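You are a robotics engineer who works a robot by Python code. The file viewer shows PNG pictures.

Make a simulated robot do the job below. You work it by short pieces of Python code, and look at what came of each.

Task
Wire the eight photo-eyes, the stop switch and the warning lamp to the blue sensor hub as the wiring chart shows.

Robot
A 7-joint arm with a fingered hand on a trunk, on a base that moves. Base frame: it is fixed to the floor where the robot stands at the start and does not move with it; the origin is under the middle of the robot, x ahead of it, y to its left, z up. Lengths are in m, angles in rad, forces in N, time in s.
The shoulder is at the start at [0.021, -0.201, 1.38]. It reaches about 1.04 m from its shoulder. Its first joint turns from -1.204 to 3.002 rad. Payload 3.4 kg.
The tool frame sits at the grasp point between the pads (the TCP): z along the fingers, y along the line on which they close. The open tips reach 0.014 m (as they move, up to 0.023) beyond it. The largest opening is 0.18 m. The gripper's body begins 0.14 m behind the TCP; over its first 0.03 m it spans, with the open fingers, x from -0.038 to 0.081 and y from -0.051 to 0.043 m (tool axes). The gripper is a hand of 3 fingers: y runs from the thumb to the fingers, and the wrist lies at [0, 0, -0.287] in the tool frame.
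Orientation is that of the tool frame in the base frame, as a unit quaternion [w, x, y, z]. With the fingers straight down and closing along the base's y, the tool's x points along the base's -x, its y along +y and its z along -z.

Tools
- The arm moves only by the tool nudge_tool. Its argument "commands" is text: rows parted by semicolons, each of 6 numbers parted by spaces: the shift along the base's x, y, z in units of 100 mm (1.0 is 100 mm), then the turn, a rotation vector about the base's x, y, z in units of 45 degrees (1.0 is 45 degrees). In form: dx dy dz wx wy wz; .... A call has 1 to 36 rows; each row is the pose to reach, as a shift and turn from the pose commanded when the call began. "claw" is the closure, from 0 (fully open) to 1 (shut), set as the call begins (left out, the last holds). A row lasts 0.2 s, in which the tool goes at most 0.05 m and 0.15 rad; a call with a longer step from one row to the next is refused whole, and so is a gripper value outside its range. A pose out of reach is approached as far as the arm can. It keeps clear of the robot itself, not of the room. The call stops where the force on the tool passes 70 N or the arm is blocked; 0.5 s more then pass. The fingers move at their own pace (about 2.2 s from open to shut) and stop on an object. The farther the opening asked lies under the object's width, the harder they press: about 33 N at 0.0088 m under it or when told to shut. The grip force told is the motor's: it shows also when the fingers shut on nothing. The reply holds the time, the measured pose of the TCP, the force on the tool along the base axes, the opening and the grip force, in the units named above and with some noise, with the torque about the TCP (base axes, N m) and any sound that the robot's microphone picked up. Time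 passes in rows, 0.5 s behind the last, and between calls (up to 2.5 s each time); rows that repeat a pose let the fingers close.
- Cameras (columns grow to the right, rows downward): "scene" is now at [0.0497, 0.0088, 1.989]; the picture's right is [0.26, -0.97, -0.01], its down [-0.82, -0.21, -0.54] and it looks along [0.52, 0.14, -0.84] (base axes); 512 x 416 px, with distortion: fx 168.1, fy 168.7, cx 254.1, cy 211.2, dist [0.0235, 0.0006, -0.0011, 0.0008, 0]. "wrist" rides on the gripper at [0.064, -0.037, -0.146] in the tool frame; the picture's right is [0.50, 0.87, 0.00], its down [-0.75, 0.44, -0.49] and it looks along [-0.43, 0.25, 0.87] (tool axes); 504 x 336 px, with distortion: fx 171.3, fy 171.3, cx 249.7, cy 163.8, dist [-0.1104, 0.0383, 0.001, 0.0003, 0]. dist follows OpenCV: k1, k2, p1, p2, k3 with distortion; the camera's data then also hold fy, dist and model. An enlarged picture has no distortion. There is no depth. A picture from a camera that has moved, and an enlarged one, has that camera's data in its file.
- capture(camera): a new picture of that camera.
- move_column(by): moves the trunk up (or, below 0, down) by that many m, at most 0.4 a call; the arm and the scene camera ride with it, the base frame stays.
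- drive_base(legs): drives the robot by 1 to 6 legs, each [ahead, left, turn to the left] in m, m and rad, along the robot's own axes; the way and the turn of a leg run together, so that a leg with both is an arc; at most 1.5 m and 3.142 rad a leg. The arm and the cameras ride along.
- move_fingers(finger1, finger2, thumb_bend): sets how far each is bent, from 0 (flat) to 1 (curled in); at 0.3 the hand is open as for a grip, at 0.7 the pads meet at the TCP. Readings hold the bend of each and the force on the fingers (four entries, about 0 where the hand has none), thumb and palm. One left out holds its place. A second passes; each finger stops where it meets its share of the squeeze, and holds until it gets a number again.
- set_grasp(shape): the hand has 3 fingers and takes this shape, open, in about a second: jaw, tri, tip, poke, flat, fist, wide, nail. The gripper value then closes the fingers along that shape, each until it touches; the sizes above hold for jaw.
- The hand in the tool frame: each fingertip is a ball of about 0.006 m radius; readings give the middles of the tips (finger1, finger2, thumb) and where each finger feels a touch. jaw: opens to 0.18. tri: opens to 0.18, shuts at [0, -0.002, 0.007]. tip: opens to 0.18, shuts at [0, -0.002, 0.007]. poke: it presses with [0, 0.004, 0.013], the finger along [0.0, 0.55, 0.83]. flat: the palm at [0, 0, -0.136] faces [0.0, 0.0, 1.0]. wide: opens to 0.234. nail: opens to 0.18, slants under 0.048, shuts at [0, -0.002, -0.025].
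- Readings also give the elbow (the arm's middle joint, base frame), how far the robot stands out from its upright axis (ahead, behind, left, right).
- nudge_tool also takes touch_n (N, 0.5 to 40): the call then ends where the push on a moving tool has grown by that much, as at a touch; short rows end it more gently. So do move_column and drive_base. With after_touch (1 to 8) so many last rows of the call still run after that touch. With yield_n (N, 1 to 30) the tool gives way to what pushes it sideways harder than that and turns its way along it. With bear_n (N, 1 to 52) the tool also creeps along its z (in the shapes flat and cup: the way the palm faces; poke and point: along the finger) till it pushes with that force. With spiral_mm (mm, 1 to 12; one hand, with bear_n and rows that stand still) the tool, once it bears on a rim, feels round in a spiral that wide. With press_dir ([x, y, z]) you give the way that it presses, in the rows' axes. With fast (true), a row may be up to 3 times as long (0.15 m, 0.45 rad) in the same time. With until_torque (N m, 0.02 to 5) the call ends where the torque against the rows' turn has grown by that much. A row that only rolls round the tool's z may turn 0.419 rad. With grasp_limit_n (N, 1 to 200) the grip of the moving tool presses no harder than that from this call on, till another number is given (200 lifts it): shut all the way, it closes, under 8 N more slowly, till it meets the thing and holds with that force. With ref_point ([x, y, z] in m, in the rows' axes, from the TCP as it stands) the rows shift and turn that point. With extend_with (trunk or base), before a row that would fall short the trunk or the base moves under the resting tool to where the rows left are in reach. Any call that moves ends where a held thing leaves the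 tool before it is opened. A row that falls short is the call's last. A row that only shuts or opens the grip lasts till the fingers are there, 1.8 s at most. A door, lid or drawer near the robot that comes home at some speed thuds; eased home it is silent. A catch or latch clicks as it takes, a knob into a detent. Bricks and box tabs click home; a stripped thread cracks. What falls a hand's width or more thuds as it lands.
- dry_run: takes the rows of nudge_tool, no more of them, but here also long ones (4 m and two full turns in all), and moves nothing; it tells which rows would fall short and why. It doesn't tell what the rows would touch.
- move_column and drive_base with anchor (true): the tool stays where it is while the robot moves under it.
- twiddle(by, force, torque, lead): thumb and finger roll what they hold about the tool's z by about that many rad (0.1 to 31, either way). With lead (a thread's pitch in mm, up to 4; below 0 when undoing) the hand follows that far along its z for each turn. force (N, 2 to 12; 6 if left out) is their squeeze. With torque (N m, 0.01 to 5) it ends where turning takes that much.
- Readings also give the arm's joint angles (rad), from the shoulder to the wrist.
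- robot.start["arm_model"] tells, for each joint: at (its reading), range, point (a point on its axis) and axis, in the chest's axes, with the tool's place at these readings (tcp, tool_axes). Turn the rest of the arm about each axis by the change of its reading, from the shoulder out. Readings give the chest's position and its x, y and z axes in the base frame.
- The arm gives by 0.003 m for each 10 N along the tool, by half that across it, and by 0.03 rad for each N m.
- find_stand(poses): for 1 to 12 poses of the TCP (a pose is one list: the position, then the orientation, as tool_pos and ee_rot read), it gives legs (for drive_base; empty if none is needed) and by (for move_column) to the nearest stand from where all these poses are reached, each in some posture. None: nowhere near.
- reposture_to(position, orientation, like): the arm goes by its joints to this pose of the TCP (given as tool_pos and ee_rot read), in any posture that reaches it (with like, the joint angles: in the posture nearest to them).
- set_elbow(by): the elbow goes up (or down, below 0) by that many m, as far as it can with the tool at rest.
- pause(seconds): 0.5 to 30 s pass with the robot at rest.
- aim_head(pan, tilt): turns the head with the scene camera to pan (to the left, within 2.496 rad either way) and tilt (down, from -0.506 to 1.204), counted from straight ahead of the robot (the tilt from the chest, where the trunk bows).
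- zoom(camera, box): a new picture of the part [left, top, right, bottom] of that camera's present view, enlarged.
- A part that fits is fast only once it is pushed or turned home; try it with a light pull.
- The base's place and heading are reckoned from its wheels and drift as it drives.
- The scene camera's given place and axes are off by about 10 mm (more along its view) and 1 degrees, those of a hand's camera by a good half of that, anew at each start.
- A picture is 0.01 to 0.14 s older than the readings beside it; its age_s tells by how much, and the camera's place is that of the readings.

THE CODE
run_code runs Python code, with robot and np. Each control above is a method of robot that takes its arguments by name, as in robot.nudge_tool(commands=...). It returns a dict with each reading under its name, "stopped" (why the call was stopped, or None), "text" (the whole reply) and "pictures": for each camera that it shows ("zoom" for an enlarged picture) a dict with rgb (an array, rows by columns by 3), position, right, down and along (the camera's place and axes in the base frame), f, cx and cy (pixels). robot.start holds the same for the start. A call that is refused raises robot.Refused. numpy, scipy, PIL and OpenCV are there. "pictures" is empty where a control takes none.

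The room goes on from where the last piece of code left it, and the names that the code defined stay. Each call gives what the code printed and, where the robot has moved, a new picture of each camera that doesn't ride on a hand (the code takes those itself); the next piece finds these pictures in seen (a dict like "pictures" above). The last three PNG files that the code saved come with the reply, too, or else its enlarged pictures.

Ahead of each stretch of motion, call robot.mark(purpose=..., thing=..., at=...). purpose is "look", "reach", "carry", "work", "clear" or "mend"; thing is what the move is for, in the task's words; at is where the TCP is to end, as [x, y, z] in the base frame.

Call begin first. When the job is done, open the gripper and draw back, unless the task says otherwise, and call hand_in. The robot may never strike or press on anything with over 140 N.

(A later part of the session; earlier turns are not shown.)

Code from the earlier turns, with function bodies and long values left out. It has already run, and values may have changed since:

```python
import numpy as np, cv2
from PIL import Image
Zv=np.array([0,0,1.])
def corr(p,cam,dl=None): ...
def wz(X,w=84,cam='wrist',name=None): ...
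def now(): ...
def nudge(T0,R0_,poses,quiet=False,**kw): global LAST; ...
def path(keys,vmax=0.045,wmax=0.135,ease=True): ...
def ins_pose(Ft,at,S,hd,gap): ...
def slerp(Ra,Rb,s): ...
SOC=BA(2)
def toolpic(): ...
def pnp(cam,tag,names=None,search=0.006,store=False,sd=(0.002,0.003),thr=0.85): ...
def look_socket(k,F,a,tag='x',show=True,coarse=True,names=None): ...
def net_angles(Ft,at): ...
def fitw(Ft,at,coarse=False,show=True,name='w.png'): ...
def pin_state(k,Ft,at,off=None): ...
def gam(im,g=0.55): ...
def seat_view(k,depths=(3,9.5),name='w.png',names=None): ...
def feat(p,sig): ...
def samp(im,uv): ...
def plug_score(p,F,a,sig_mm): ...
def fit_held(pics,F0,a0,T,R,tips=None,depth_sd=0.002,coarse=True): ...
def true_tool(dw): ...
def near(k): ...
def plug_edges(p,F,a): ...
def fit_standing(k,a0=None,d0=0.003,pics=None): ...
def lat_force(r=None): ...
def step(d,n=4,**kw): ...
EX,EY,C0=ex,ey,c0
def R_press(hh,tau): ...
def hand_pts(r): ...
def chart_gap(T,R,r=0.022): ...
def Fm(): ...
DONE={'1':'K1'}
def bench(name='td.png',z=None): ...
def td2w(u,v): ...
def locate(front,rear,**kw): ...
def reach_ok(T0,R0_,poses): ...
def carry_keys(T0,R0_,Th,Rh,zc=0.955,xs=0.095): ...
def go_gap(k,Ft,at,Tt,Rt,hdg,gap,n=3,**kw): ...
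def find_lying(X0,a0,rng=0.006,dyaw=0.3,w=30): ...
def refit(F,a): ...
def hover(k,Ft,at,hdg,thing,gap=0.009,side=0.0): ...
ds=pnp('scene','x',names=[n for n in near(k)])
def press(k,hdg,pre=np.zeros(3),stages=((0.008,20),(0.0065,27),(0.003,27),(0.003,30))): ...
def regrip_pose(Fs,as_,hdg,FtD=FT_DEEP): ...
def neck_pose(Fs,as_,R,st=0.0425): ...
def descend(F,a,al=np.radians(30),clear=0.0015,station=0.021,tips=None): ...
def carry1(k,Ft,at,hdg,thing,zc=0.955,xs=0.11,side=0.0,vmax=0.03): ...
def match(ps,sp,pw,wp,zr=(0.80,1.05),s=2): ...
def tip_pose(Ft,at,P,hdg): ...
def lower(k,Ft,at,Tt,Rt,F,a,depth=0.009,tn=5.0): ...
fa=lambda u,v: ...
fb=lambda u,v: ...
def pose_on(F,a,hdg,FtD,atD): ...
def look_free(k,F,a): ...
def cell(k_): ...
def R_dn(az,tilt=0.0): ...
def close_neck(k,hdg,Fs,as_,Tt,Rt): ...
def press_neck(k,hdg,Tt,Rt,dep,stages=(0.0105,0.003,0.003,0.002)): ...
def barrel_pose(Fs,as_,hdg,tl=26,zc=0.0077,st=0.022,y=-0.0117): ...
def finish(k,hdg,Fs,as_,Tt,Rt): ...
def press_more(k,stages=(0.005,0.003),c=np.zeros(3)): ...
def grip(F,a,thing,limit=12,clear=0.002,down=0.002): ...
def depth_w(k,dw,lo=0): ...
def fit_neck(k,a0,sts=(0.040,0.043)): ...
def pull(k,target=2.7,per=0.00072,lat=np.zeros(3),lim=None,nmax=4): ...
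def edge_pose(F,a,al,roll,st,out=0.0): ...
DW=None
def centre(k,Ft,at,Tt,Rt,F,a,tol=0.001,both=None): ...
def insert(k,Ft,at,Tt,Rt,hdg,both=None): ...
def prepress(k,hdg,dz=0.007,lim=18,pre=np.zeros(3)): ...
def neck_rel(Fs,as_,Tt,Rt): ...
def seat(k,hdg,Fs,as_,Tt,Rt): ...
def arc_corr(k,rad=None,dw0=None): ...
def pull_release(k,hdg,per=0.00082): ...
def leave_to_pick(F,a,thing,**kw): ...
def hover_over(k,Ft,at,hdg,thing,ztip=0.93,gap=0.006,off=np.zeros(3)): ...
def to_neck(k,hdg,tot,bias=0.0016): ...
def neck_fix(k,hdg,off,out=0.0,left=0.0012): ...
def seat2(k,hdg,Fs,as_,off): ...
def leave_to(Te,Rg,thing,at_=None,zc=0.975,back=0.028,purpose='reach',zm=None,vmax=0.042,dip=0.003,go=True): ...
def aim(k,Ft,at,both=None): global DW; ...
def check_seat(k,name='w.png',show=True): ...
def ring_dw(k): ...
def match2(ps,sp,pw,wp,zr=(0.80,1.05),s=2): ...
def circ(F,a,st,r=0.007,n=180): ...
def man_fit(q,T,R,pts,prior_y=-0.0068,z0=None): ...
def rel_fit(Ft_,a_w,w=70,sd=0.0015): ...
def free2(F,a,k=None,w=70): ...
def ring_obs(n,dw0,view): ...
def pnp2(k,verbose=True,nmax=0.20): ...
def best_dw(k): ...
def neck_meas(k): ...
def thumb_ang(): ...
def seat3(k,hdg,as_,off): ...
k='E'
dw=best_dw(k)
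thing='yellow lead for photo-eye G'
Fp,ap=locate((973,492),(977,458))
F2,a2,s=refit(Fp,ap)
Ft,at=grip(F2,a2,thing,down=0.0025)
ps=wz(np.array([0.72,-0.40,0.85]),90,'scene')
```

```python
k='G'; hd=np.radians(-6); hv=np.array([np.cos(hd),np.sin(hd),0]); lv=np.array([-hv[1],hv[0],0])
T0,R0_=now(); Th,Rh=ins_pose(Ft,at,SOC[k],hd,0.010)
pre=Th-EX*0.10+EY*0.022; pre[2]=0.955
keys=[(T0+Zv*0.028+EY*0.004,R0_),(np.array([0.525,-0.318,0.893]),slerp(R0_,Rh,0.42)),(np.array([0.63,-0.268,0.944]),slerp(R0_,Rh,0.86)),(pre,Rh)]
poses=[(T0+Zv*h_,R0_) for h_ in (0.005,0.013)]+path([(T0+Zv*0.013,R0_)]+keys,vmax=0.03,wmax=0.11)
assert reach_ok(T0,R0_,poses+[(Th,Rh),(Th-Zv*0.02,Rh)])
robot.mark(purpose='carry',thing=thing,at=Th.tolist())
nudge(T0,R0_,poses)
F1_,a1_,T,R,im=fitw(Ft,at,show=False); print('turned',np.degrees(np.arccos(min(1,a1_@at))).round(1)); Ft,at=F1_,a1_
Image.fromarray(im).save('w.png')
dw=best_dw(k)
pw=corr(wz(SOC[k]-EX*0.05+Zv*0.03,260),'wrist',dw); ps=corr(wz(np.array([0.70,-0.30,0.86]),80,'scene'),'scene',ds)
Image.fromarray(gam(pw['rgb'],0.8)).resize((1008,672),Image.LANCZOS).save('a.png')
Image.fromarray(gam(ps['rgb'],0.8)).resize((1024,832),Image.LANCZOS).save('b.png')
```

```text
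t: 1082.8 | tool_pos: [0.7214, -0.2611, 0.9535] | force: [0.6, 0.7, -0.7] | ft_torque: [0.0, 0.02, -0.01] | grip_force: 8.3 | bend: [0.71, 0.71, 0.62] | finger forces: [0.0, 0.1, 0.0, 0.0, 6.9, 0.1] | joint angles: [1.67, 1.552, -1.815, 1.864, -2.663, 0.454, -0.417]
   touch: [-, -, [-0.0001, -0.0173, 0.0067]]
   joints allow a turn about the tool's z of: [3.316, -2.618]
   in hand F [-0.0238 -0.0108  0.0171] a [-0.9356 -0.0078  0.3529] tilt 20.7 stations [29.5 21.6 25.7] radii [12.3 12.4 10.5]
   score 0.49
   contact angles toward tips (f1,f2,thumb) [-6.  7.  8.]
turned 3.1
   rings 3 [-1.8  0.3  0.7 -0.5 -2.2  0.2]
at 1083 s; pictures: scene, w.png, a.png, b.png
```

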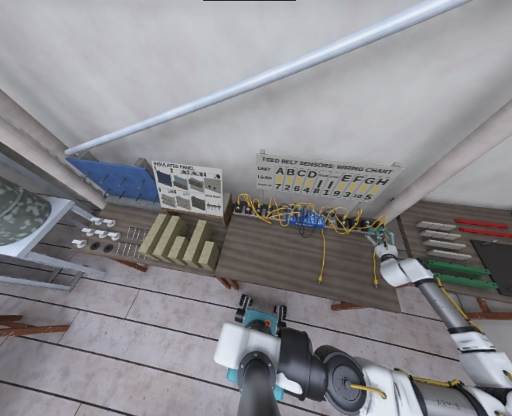

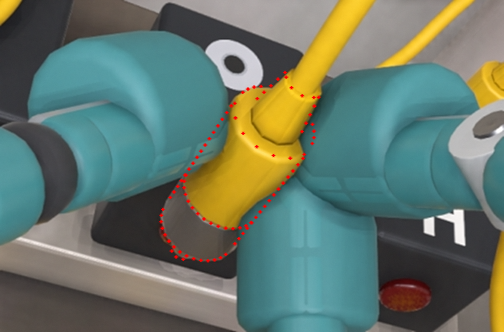

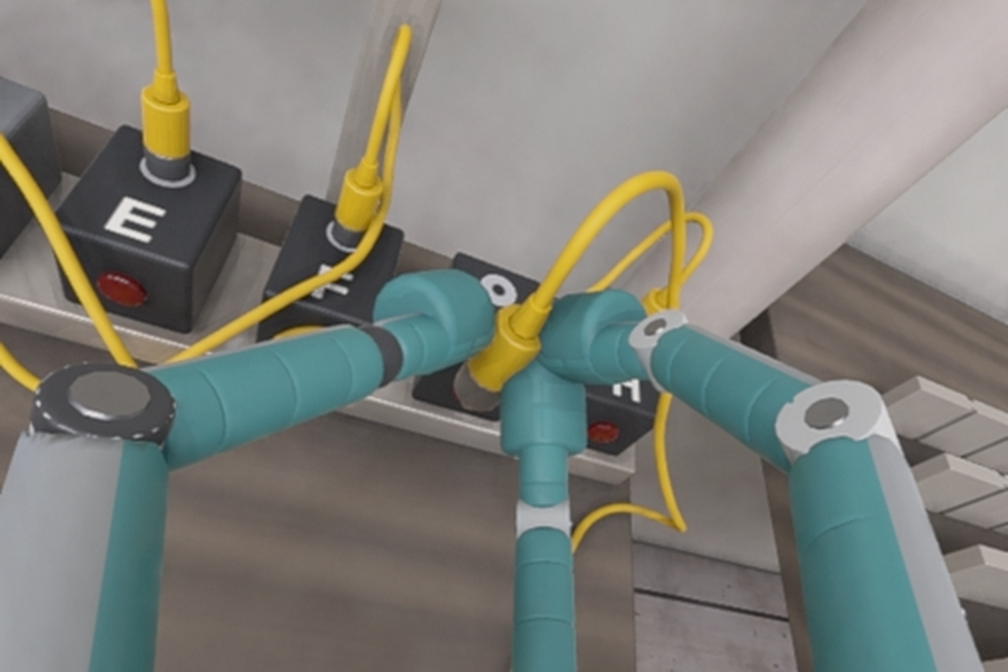

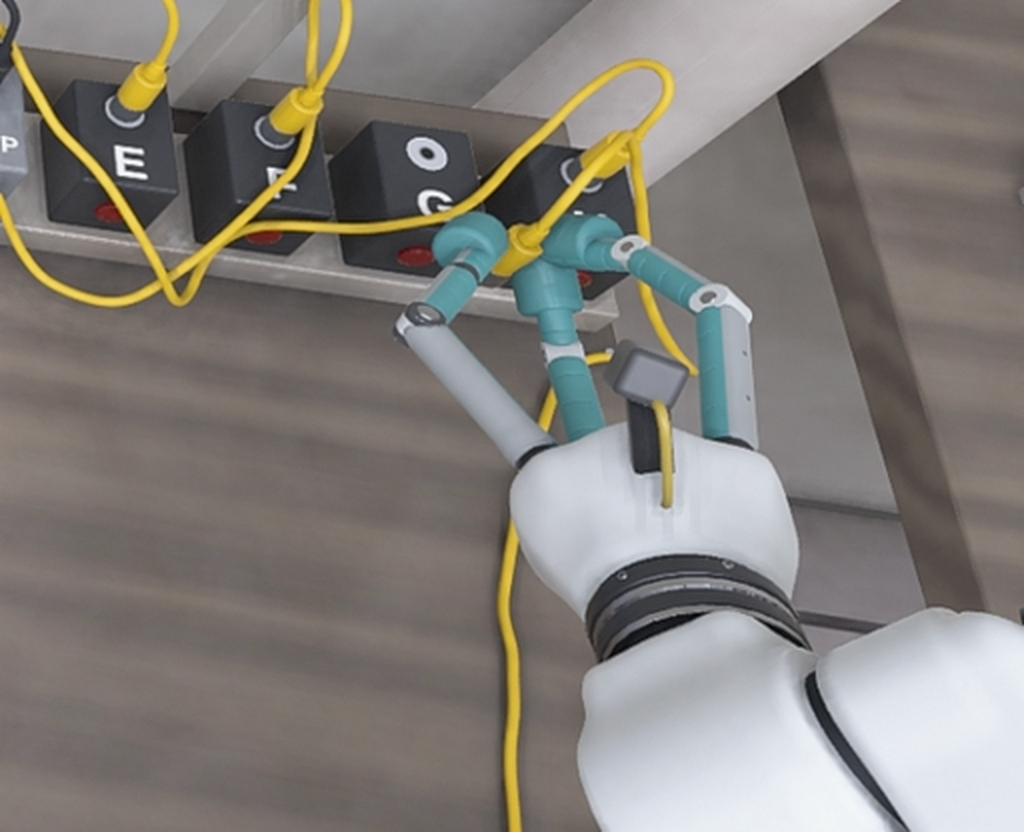

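```python
Ft,at,Tt,Rt,F,a=hover_over(k,Ft,at,hd,thing,ztip=0.912,gap=0.008)
net_angles(Ft,at)
pw=corr(wz(SOC[k]-EX*0.02+Zv*0.03,220),'wrist',DW); ps=corr(wz(SOC[k]-EX*0.04+Zv*0.03,50,'scene'),'scene',ds)
Image.fromarray(gam(pw['rgb'],0.8)).resize((1008,672),Image.LANCZOS).save('a.png')
Image.fromarray(gam(ps['rgb'],0.8)).resize((1024,832),Image.LANCZOS).save('b.png')
```

```text
chart gap 106 rows 8
t: 1085.3 | tool_pos: [0.8187, -0.2743, 0.9091] | force: [0.6, -0.6, 0.0] | ft_torque: [-0.01, -0.01, 0.02] | grip_force: 8.4 | bend: [0.71, 0.71, 0.62] | finger forces: [0.0, 0.0, 0.0, 0.0, 6.8, 0.0] | joint angles: [1.333, 1.29, -1.543, 1.536, -2.882, 0.363, -0.237]
   touch: [-, -, [-0.0002, -0.0183, 0.0059]]
   joints allow a turn about the tool's z of: [5.934, -2.618]
   rings 3 [-1.4 -0.9  0.8  1.3 -2.3 -0.3]
   wrist only: tip-hole [0.4 1.  6.1] axis [ 0.031 -0.012 -0.999] score 0.47
   in hand F [-0.0238 -0.0106  0.0179] a [-0.9229  0.0012  0.3851] tilt 22.6 stations [29.6 21.8 26.1] radii [12.4 12.4 10.4]
   contact angles toward tips (f1,f2,thumb) [-8.  7.  7.]
at 1086 s; pictures: scene, w.png, a.png, b.png
```

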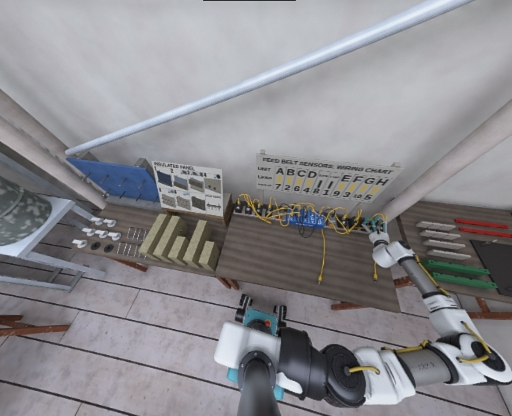

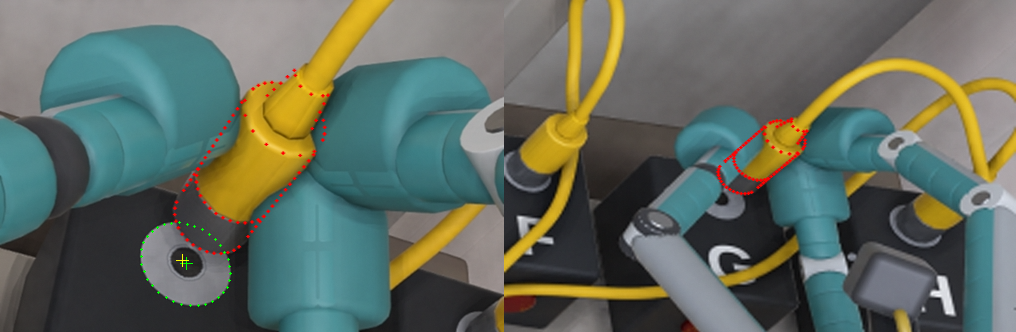

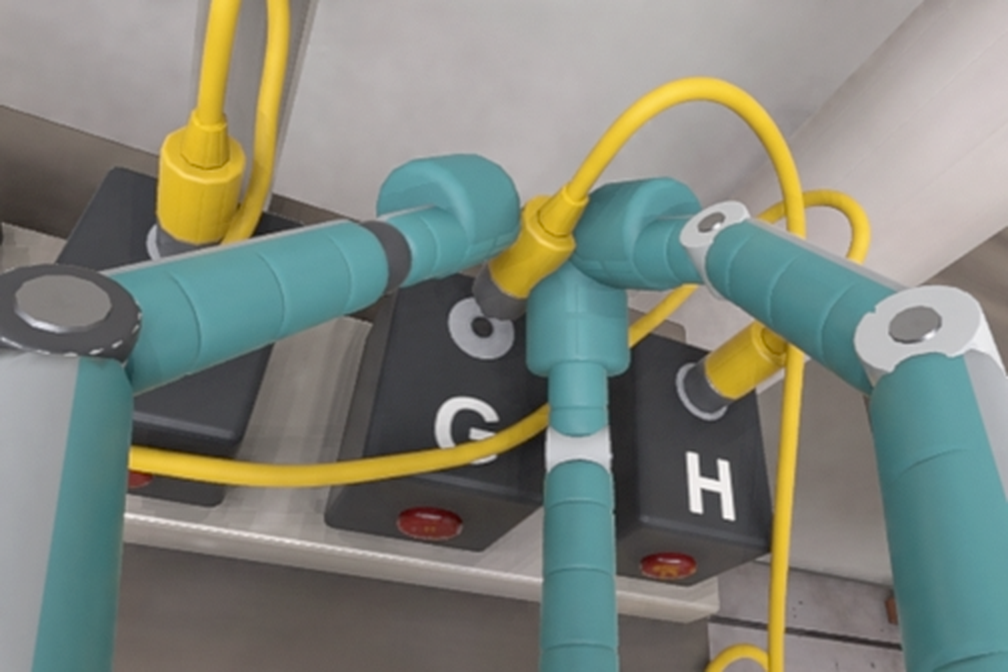

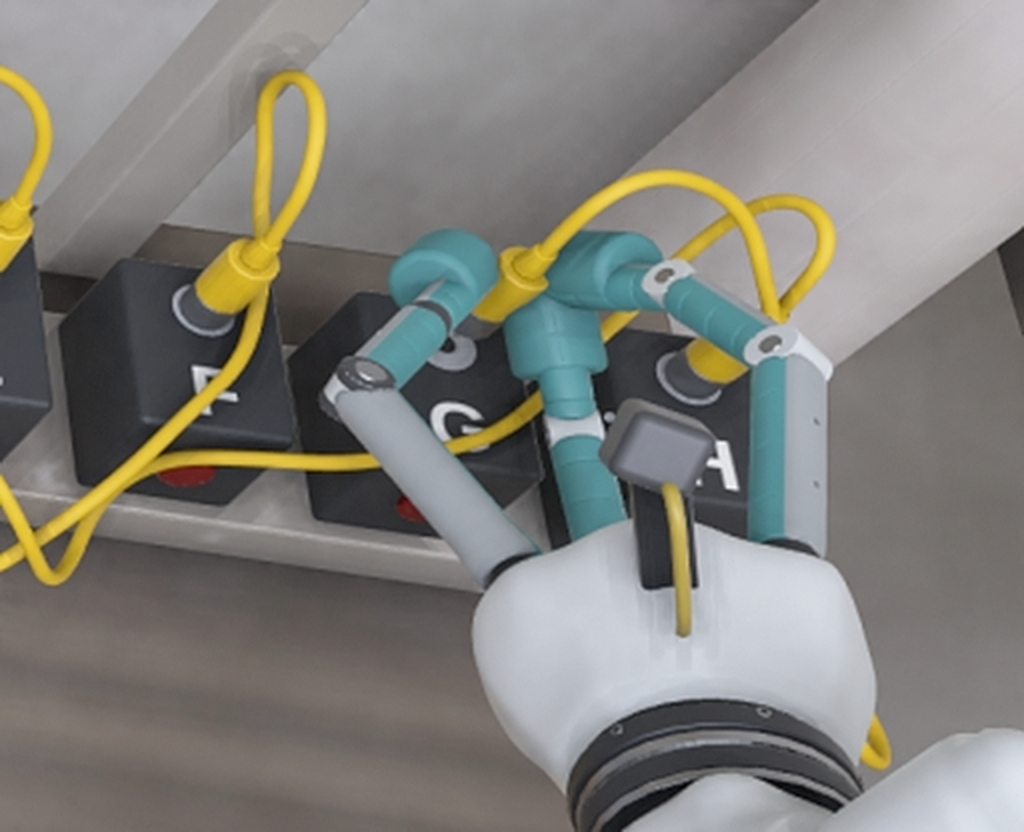

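```python
Fs,as_,dep,Tt,Rt=insert(k,Ft,at,Tt,Rt,hd)
```

```text
rings 3 [-1.1 -0.6  0.5  0.9 -1.5 -0.2]
   wrist only: tip-hole [0.5 0.6 2.5] axis [-0.013  0.004 -1.   ] score 0.46
   in hand F [-0.0237 -0.0106  0.0181] a [-0.9274 -0.0033  0.3742] tilt 22.0 stations [29.7 21.9 26.1] radii [12.2 12.4 10.6]
   contact angles toward tips (f1,f2,thumb) [-5.  9. 10.]
stopped: stopped in row 5: the force on the tool changed by as much as was asked; the commanded pose now lies on the row's line, as far along as the tool got | t: 1088.7 | tool_pos: [0.8198, -0.276, 0.9001] | force: [0.4, 0.4, -0.1] | ft_torque: [0.02, -0.01, -0.02] | grip_force: 12.0 | bend: [0.71, 0.71, 0.62] | finger forces: [0.0, 0.0, 0.0, 0.0, 10.6, 0.0] | joint angles: [1.292, 1.283, -1.489, 1.492, -2.735, 0.339, -0.387]
   touch: [-, -, [-0.001, -0.017, 0.0059]]
   joints allow a turn about the tool's z of: [5.934, -2.793]
   stopped in row 5: the force on the tool changed by as much as was asked; the commanded pose now lies on the row's line, as far along as the tool got
   rings 3 [-0.4 -1.5  1.7  1.3 -0.7 -0.3]
   standing in G depth mm 4.5 axis [-0.05   0.029 -0.998] lean 3.3 score [0.44, 0.37]
   in hand F [-0.0248 -0.0104  0.0188] a [-0.9411 -0.0233  0.3372] tilt 19.7 stations [31.7 24.  26.9] radii [11.3 11.4 11.8]
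   contact angles toward tips (f1,f2,thumb) [ 2. 15. 16.]
at 1089 s; pictures: scene, w.png
```

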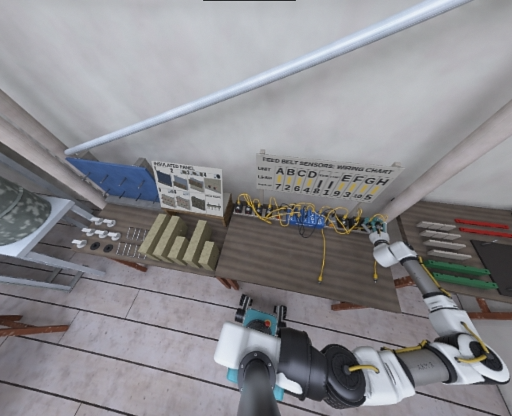

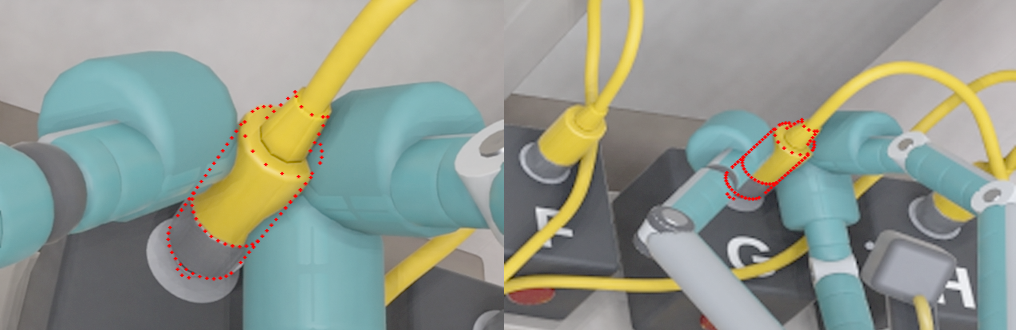

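```python
tot=prepress(k,hd,dz=0.0065,lim=14,pre=np.clip(as_*[1,1,0]*0.02,-0.001,0.001))
Fs,as_,dep,Tt,Rt,off=to_neck(k,hd,tot,bias=0.0005)
```

```text
t: 1089.6 | tool_pos: [0.8169, -0.2743, 0.8989] | force: [0.1, 0.3, 7.0] | ft_torque: [0.07, -0.09, 0.02] | grip_force: 14.0 | bend: [0.7, 0.71, 0.62] | finger forces: [0.0, 0.0, 0.0, 0.0, 12.2, 0.0] | joint angles: [1.265, 1.283, -1.468, 1.499, -2.768, 0.34, -0.36]
   touch: [-, -, [-0.0003, -0.0168, 0.0066]]
   joints allow a turn about the tool's z of: [5.934, -2.793]
t: 1091.8 | tool_pos: [0.8175, -0.2753, 0.8999] | force: [0.2, 0.2, -0.3] | mean force: [-0.2, 0.26, -0.29] | ft_torque: [-0.02, 0.03, 0.0] | grip_force: 0.0 | bend: [0.7, 0.7, 0.61] | finger forces: [0.1, 0.1, 0.0, 0.0, 0.1, 0.0] | joint angles: [1.281, 1.286, -1.478, 1.499, -2.744, 0.342, -0.384]
   tips [[0.0052, 0.0035, 0.0089], [-0.0057, 0.0031, 0.0074], [0.0, -0.0265, 0.0073]] gap 0.0152
   rings 3 [-0.3 -0.5  0.1  1.3 -1.6 -1. ]
   standing in G depth mm 4.4 axis [ 0.03   0.002 -1.   ] lean 1.7 score [0.6, 0.49]
   in hand F [-0.0238 -0.0106  0.0196] a [-0.9101 -0.0064  0.4144] tilt 24.5 stations [30.9 21.6 26.6] radii [14.1 14.  16.1]
   contact angles toward tips (f1,f2,thumb) [-5. 11. 11.]
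   rings 3 [-1.3 -0.9 -0.4  1.3 -1.7 -1. ]
   standing in G depth mm 4.2 axis [ 0.037  0.003 -0.999] lean 2.1 score [0.56, 0.55]
   in hand F [-0.0388 -0.0065  0.0281] a [-0.8611 -0.0026  0.5084] tilt 30.6 stations [47.7 39.1 43.7] radii [11.5  9.5 20.5]
   contact angles toward tips (f1,f2,thumb) [-30.  -2.  -5.]
   free fit [-0.0383 -0.0065  0.0269] [-0.8666  0.0031  0.499 ] 0.58 neck offset tool [-0.5 -0.9 -1.8] world [-1.7  1.1  0.5]
   neck outward -1.7 left 0.8 up 0.1
at 1094 s; pictures: scene, w.png
```

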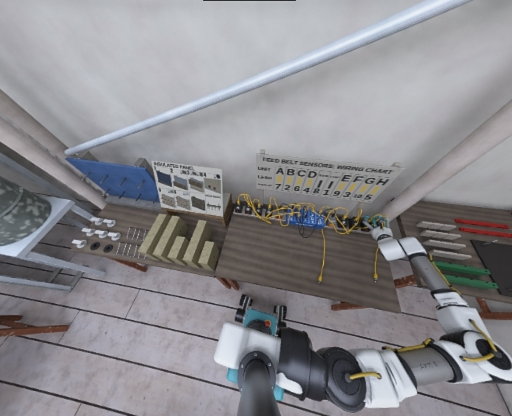

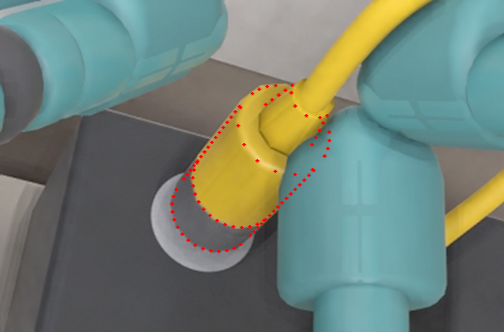

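```python
Fs,as_,dep,Tt,Rt,off=neck_fix(k,hd,off,out=-0.0001,left=0.0009)
```

```text
rings 3 [-0.1 -0.7 -0.2  0.8 -1.  -0.1]
   standing in G depth mm 4.7 axis [ 0.038 -0.002 -0.999] lean 2.2 score [0.57, 0.53]
   in hand F [-0.038  -0.0061  0.0299] a [-0.8561 -0.0005  0.5168] tilt 31.1 stations [47.9 39.3 44. ] radii [10.6  9.6 20.7]
   contact angles toward tips (f1,f2,thumb) [-22.   9.   1.]
   free fit [-0.0376 -0.0062  0.0289] [-0.8604  0.007   0.5097] 0.58 neck offset tool [-0.  -0.7 -0.2] world [-0.1  0.7  0.1]
   neck outward -0.1 left 0.6 up -0.2
at 1094 s; pictures: scene, w.png
```

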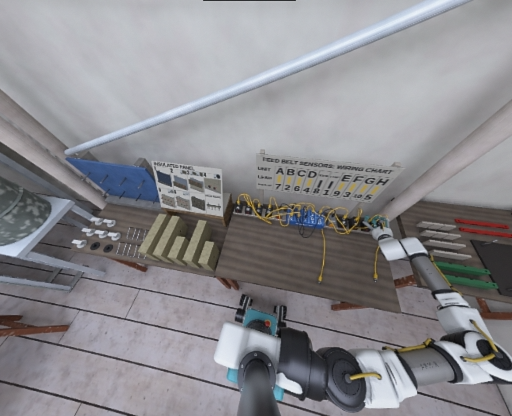

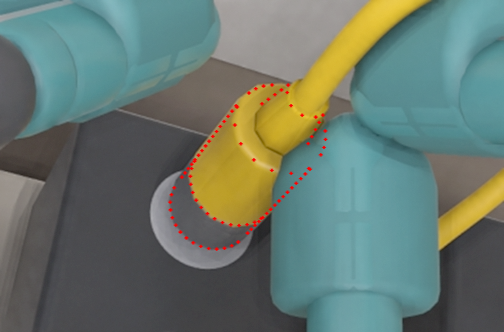

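```python
snap=seat3(k,hd,as_,off)
```

```text
closed [[0.0035, 0.0007, 0.0078], [-0.0032, 0.0022, 0.0066], [0.0001, -0.0141, 0.0072]] gap 16.3 2.6 [-1.3, 0.2, 0.1] thumb angle 2
   rings 3 [-0.2 -0.7 -0.2  0.8 -1.1  0.1]
   upright by lean [1.8 0.  0. ] by pose [ 1.9 -0.1  0. ]
t: 1097.4 | tool_pos: [0.8207, -0.2707, 0.9155] | force: [0.7, 0.0, 9.5] | ft_torque: [0.02, -0.08, -0.02] | grip_force: 9.7 | bend: [0.71, 0.71, 0.66] | finger forces: [0.1, 0.1, 0.1, 0.0, 6.1, 0.0] | joint angles: [1.501, 1.271, -1.686, 1.424, -2.283, 0.36, -0.77]
   touch: [-, -, [-0.0001, -0.0083, 0.0071]]
   joints allow a turn about the tool's z of: [5.585, -3.142]
   [[0.004, 0.0, 0.0069], [-0.0015, 0.0026, 0.007], [-0.0004, -0.0131, 0.006]] thumb angle 13
t: 1098.8 | tool_pos: [0.821, -0.2716, 0.9097] | force: [1.0, 0.0, 10.8] | ft_torque: [0.06, -0.07, -0.02] | grip_force: 9.9 | bend: [0.71, 0.71, 0.66] | finger forces: [0.0, 0.0, 0.0, 0.0, 6.0, 0.0] | joint angles: [1.485, 1.265, -1.679, 1.417, -2.299, 0.349, -0.754]
   touch: [-, -, [-0.0001, -0.0093, 0.0066]]
   joints allow a turn about the tool's z of: [5.585, -3.142]
   heard: snap
   [[0.0038, -0.0003, 0.0078], [-0.0015, 0.0026, 0.007], [-0.0004, -0.0131, 0.006]] 10
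   rings 3 [-1.1 -0.8  0.2  1.6 -1.8 -1.7]
   depth 10.2 0.45 [-0.0284 -0.0284 -0.9992]
   SNAP True
at 1099 s; pictures: scene, w.png, s.png
```

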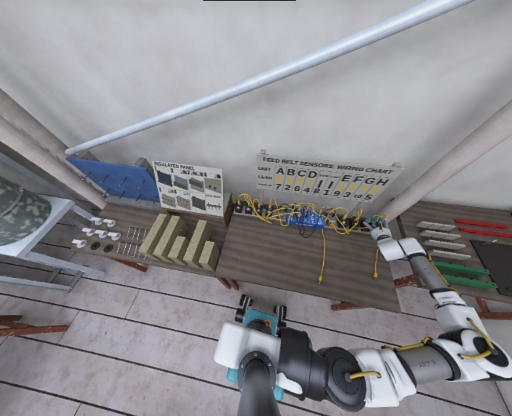

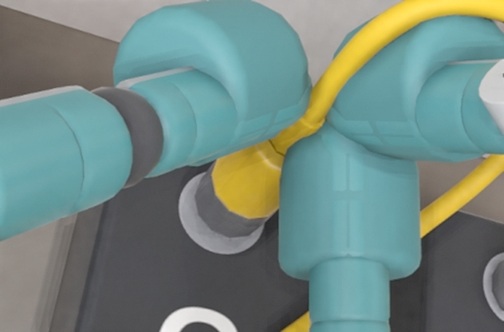

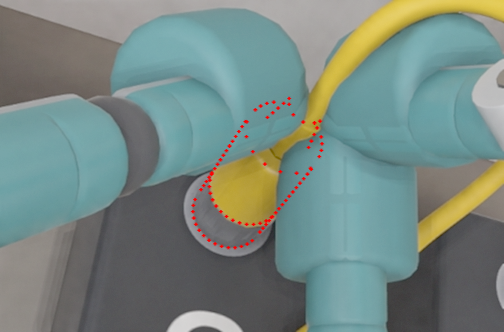

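```python
r=pull_release(k,hd)
print(r[1])
if r[1]>9: DONE[k]='R4'
bench()
pw=corr(wz(SOC[k]-EX*0.02+Zv*0.03-EY*0.03,260),'wrist',best_dw(k))
Image.fromarray(gam(pw['rgb'],0.8)).resize((1008,672),Image.LANCZOS).save('a.png')
```

```text
pull [ 0.2 -0.4 -0.2] [0.2, -0.4, -0.2] [0.8209, -0.2706, 0.9135] 2.3 None
   pull [ 0.01 -0.52 -0.03] [-0.4, 0.0, -1.2] [0.8203, -0.2695, 0.9156] 0.6 None
t: 1104.3 | tool_pos: [0.8197, -0.2692, 0.9163] | force: [-0.2, 0.1, 0.4] | mean force: [-0.07, -0.21, -0.28] | ft_torque: [0.02, 0.05, -0.02] | grip_force: 0.1 | bend: [0.7, 0.7, 0.61] | finger forces: [0.0, 0.0, 0.0, 0.1, 0.1, 0.0] | joint angles: [1.503, 1.276, -1.681, 1.436, -2.272, 0.375, -0.782]
   tips [[0.0046, 0.003, 0.0084], [-0.0067, 0.0029, 0.0076], [-0.0006, -0.0253, 0.0073]] gap 0.0147
   rings 3 [-0.6 -0.2  0.2  0.7 -1.9 -0.1]
   depth 10.1 0.55 [-0.0007 -0.0341 -0.9994]
10.142507453131017
   rings 3 [-0.6 -0.2  0.2  0.7 -1.9 -0.2]
at 1104 s; pictures: scene, w.png, td.png, a.png
```

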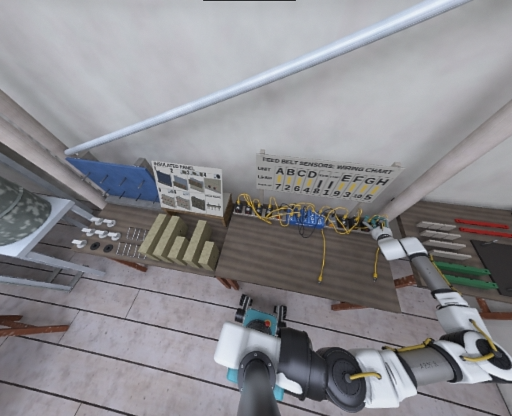

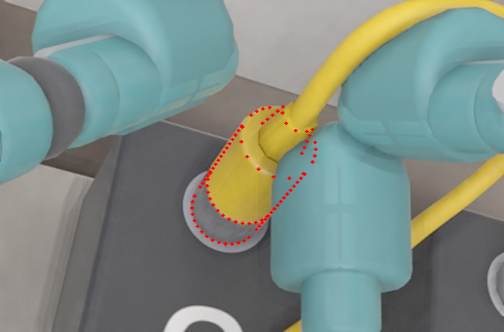

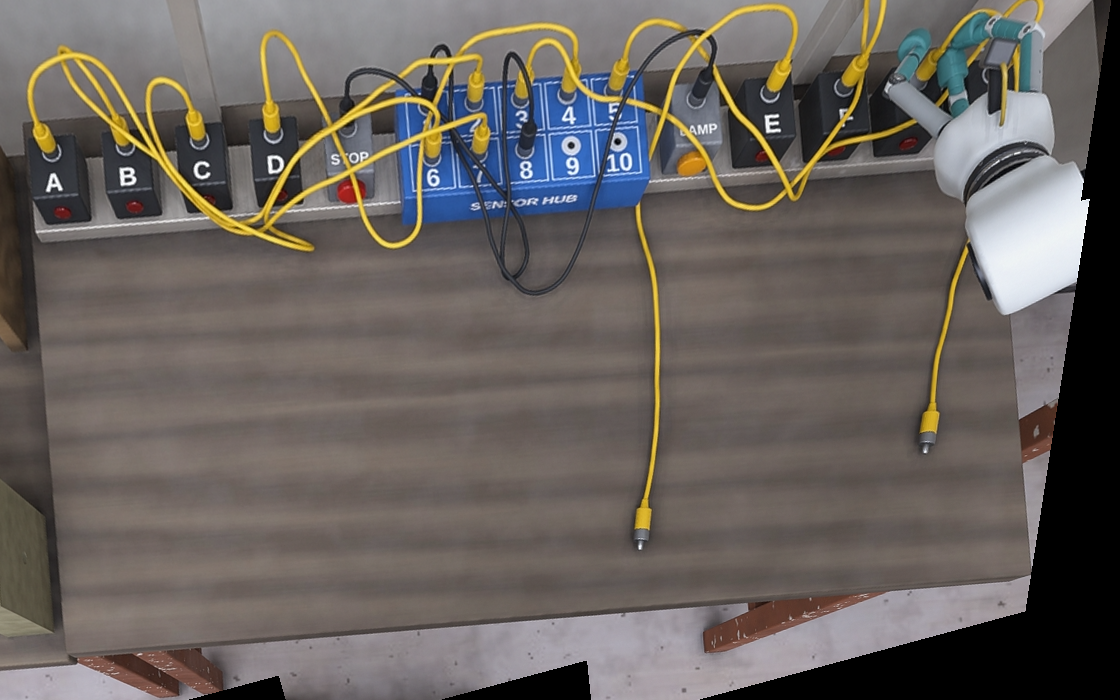

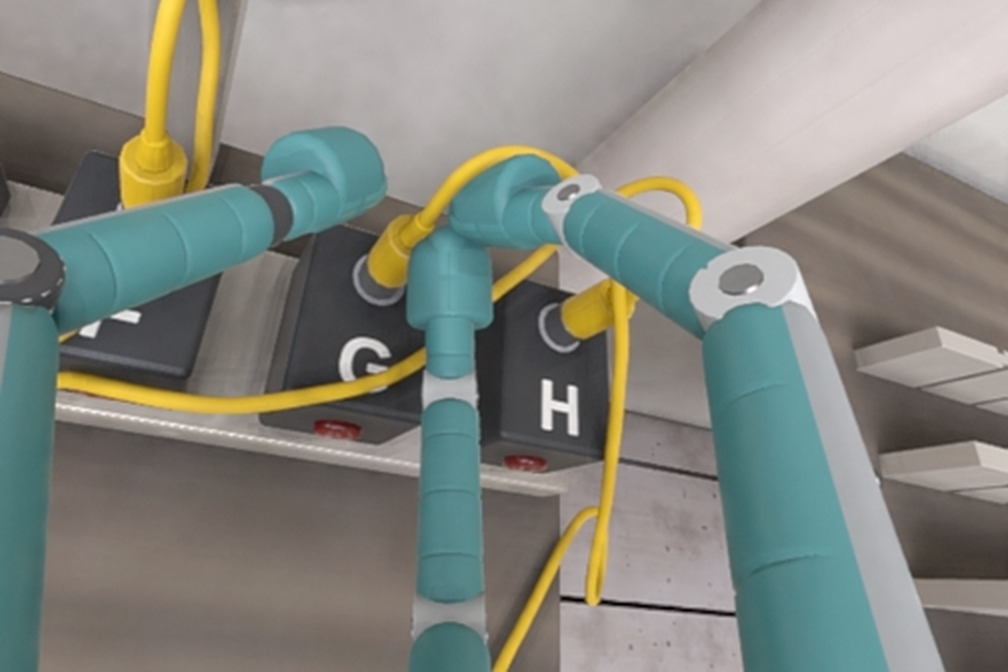

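```python
thing='yellow lead from photo-eye G to port 10'
Fp,ap=locate((927,446),(931,412))
leave_to_pick(Fp,ap,thing,zc=0.955,dip=0.003,back=0.032)
bench()
Fq,aq=find_lying(Fp,ap); print(((Fq-Fp)*1000).round(1))
F2,a2,s=refit(Fp,ap)
```

```text
scene fit [ 0.5052 -0.306   0.8078] [-0.9908  0.1352  0.    ] 0.61
chart gap 110 rows 16
t: 1108.6 | tool_pos: [0.5298, -0.3191, 0.8401] | force: [-0.1, -0.4, 0.0] | ft_torque: [-0.02, 0.01, -0.03] | grip_force: 0.0 | bend: [0.7, 0.7, 0.61] | finger forces: [0.0, 0.0, 0.0, 0.0, 0.0, 0.1] | joint angles: [1.557, 1.11, -1.749, 0.96, -1.56, 1.765, -1.569]
   joints allow a turn about the tool's z of: [4.538, -1.396]
scene fit [ 0.5047 -0.3055  0.8078] [-0.9897  0.1434  0.    ] 0.54
[-0.5  0.5  0. ]
hover fit [ 0.5015 -0.3073  0.8078] [-0.9887  0.15    0.    ] 0.67 shift [-3.7 -1.3  0. ]
at 1109 s; pictures: scene, td.png, s.png, w.png
```

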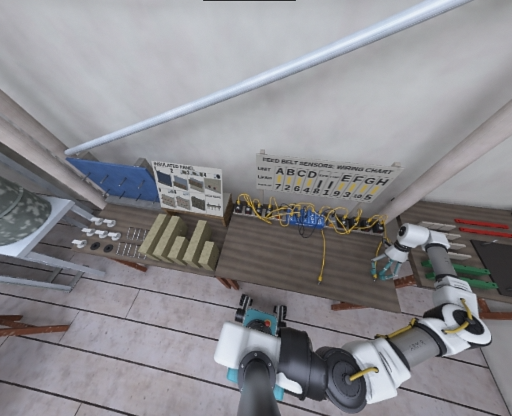

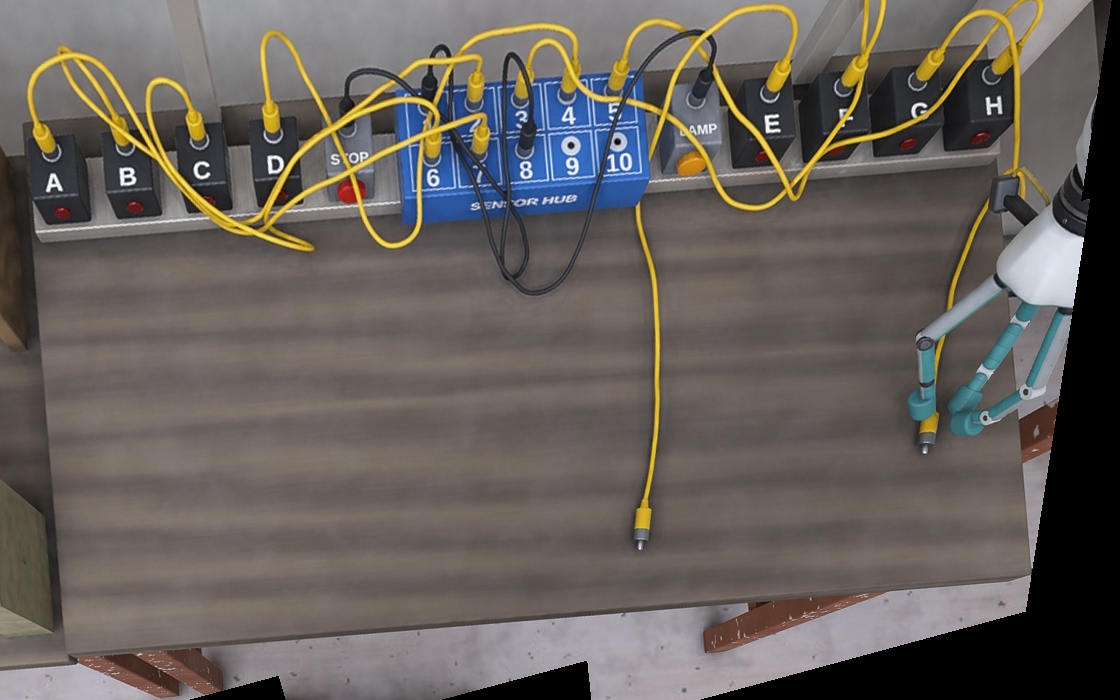

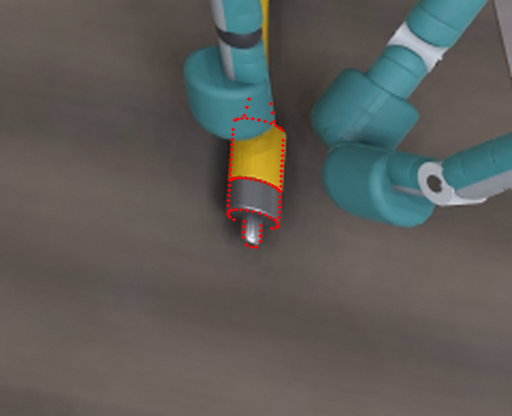

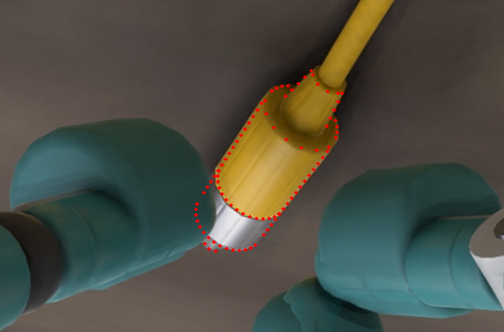

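```python
Ft,at=grip(F2,a2,thing,down=0.0025)
for h_ in (-20,-10,0,10,20,30,40):
    Th,Rh=ins_pose(Ft,at,SOC['10'],np.radians(h_),0.010); T0,R0_=now()
    poses=[(T0+Zv*x_,R0_) for x_ in (0.005,0.013)]+path([(T0+Zv*0.013,R0_)]+carry_keys(T0,R0_,Th,Rh,0.955,0.11),vmax=0.03,wmax=0.11)
    print(h_,reach_ok(T0,R0_,poses+[(Th,Rh),(Th-Zv*0.02,Rh)]),round(chart_gap(Th,Rh,0.008)*1000))
ps=corr(wz(SOC['10']+Zv*0.02,44,'scene'),'scene',ds); Image.fromarray(gam(ps['rgb'],0.8)).resize((1024,832),Image.LANCZOS).save('b.png')
```

```text
wrist fit [ 0.5016 -0.3073  0.8078] [-0.9887  0.1498  0.    ] 0.67 shift [0. 0. 0.]
stopped: stopped in row 9: the force on the tool changed by as much as was asked; the commanded pose now lies on the row's line, as far along as the tool got | t: 1111.0 | tool_pos: [0.5278, -0.3207, 0.8187] | force: [0.0, -1.6, 3.1] | ft_torque: [0.04, -0.01, 0.01] | grip_force: 1.7 | bend: [0.7, 0.7, 0.61] | finger forces: [0.0, 0.1, 0.0, 0.1, 3.3, 0.0] | joint angles: [1.51, 1.096, -1.747, 0.925, -1.545, 1.724, -1.573]
   touch: [-, -, [0.0043, -0.0298, 0.0144]]
   joints allow a turn about the tool's z of: [4.538, -1.396]
   stopped in row 9: the force on the tool changed by as much as was asked; the commanded pose now lies on the row's line, as far along as the tool got
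   off [ 1.2 -0.2  1.1]
t: 1112.2 | tool_pos: [0.5283, -0.3211, 0.8153] | force: [1.1, 0.0, 3.8] | mean force: [-0.31, 1.05, 3.87] | ft_torque: [0.05, 0.0, -0.03] | grip_force: 11.8 | bend: [0.71, 0.71, 0.63] | finger forces: [0.0, 0.0, 0.0, 0.1, 13.7, 0.0] | joint angles: [1.504, 1.093, -1.745, 0.92, -1.543, 1.721, -1.576]
   touch: [-, -, [-0.0001, -0.0185, 0.0074]]
   joints allow a turn about the tool's z of: [4.538, -1.396]
   in hand F [-0.0228 -0.0104  0.0184] a [-0.9215 -0.0334  0.387 ] tilt 22.8 stations [29.3 21.5 25. ] radii [11.2 11.7 11.5]
   score 0.48
   contact angles toward tips (f1,f2,thumb) [-4. 12. 11.]
   tips [[0.0029, 0.0014, 0.0066], [-0.0041, 0.0012, 0.0073], [-0.0003, -0.0207, 0.0062]]
-20 True 130
-10 True 130
0 True 125
10 True 119
20 True 112
30 True 103
DRY: would fall short: row 20, 21, 22 (row 20: joint 7 at its end (1 is at the shoulder); short by 0.022 m and 0.052 rad; another posture of the arm reaches the last pose; with extend_with the robot looks for a place from which the rows are in reach)
fingertips at the last pose, as now bent (base frame): [[0.778, 0.008, 0.89], [0.775, 0.007, 0.884], [0.761, 0.024, 0.887]]
40 False 94
at 1112 s; pictures: scene, w.png, b.png
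```

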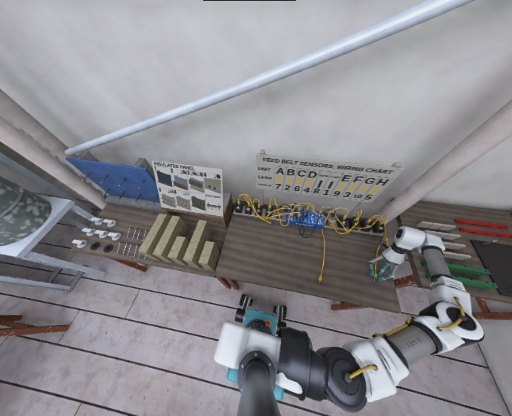

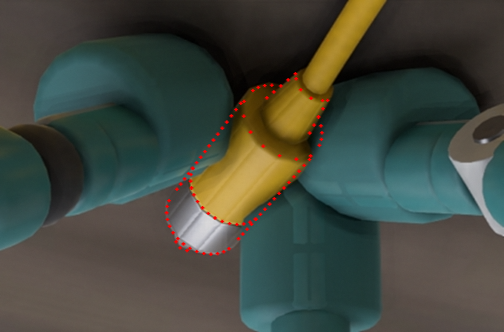

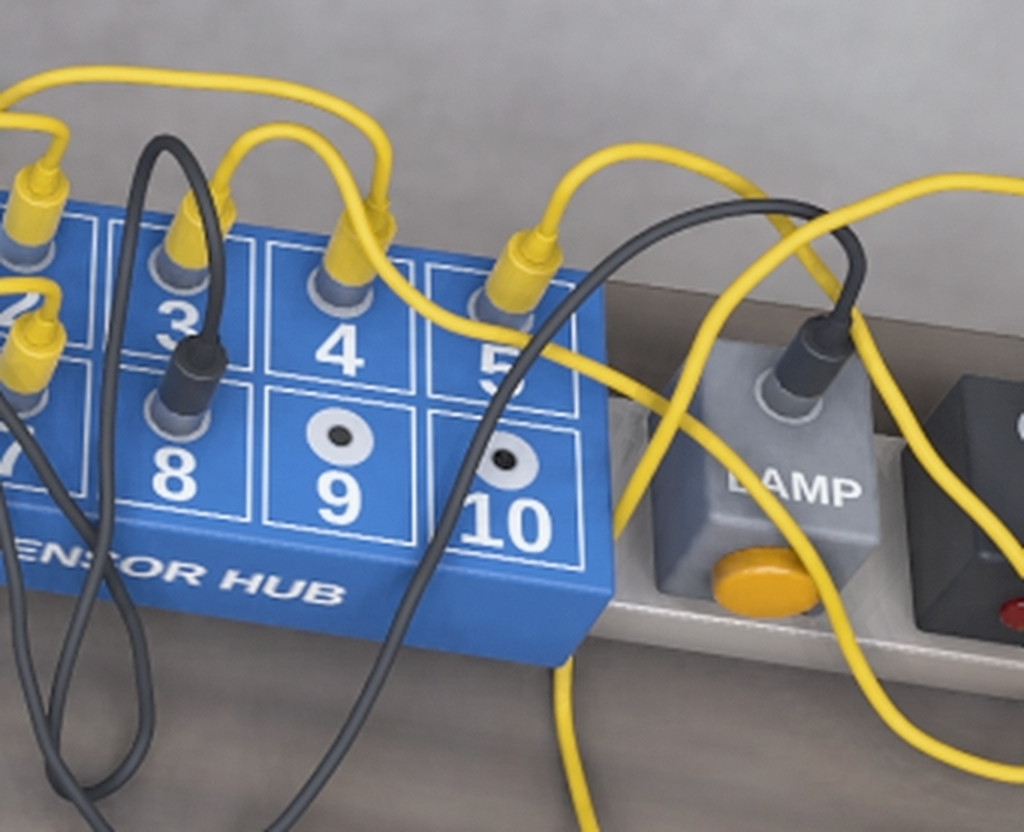

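```python
k='10'; hd=np.radians(8); hv=np.array([np.cos(hd),np.sin(hd),0]); lv=np.array([-hv[1],hv[0],0])
Ft,at=carry1(k,Ft,at,hd,thing,zc=0.95,xs=0.095,side=-0.012)
dw=best_dw(k)
pw2=corr(wz(SOC[k]-EX*0.03+Zv*0.03,240),'wrist',dw); ps2=corr(wz(SOC[k]-EX*0.03+Zv*0.03-EY*0.04,64,'scene'),'scene',ds)
Image.fromarray(gam(pw2['rgb'],0.8)).resize((1008,672),Image.LANCZOS).save('a.png')
Image.fromarray(gam(ps2['rgb'],0.8)).resize((1024,832),Image.LANCZOS).save('b.png')
```

```text
t: 1118.2 | tool_pos: [0.6708, -0.0122, 0.948] | force: [-0.2, 0.0, -0.7] | ft_torque: [0.0, 0.01, 0.0] | grip_force: 8.6 | bend: [0.71, 0.71, 0.63] | finger forces: [0.1, 0.0, 0.0, 0.1, 7.9, 0.0] | joint angles: [0.733, 1.335, -0.867, 2.293, -2.857, 0.829, -0.422]
   touch: [-, -, [0.0005, -0.017, 0.0066]]
   joints allow a turn about the tool's z of: [5.411, -2.443]
   in hand F [-0.023  -0.011   0.0179] a [-0.9448 -0.0506  0.3238] tilt 18.9 stations [29.5 21.6 24.7] radii [11.2 12.1 11.6]
   score 0.49
   contact angles toward tips (f1,f2,thumb) [ 3. 16. 17.]
   turned in hand by 4.0
   rings 10 [-0.5 -0.1  0.  -0.3 -0.4  0.3]
at 1118 s; pictures: scene, w.png, a.png, b.png
```

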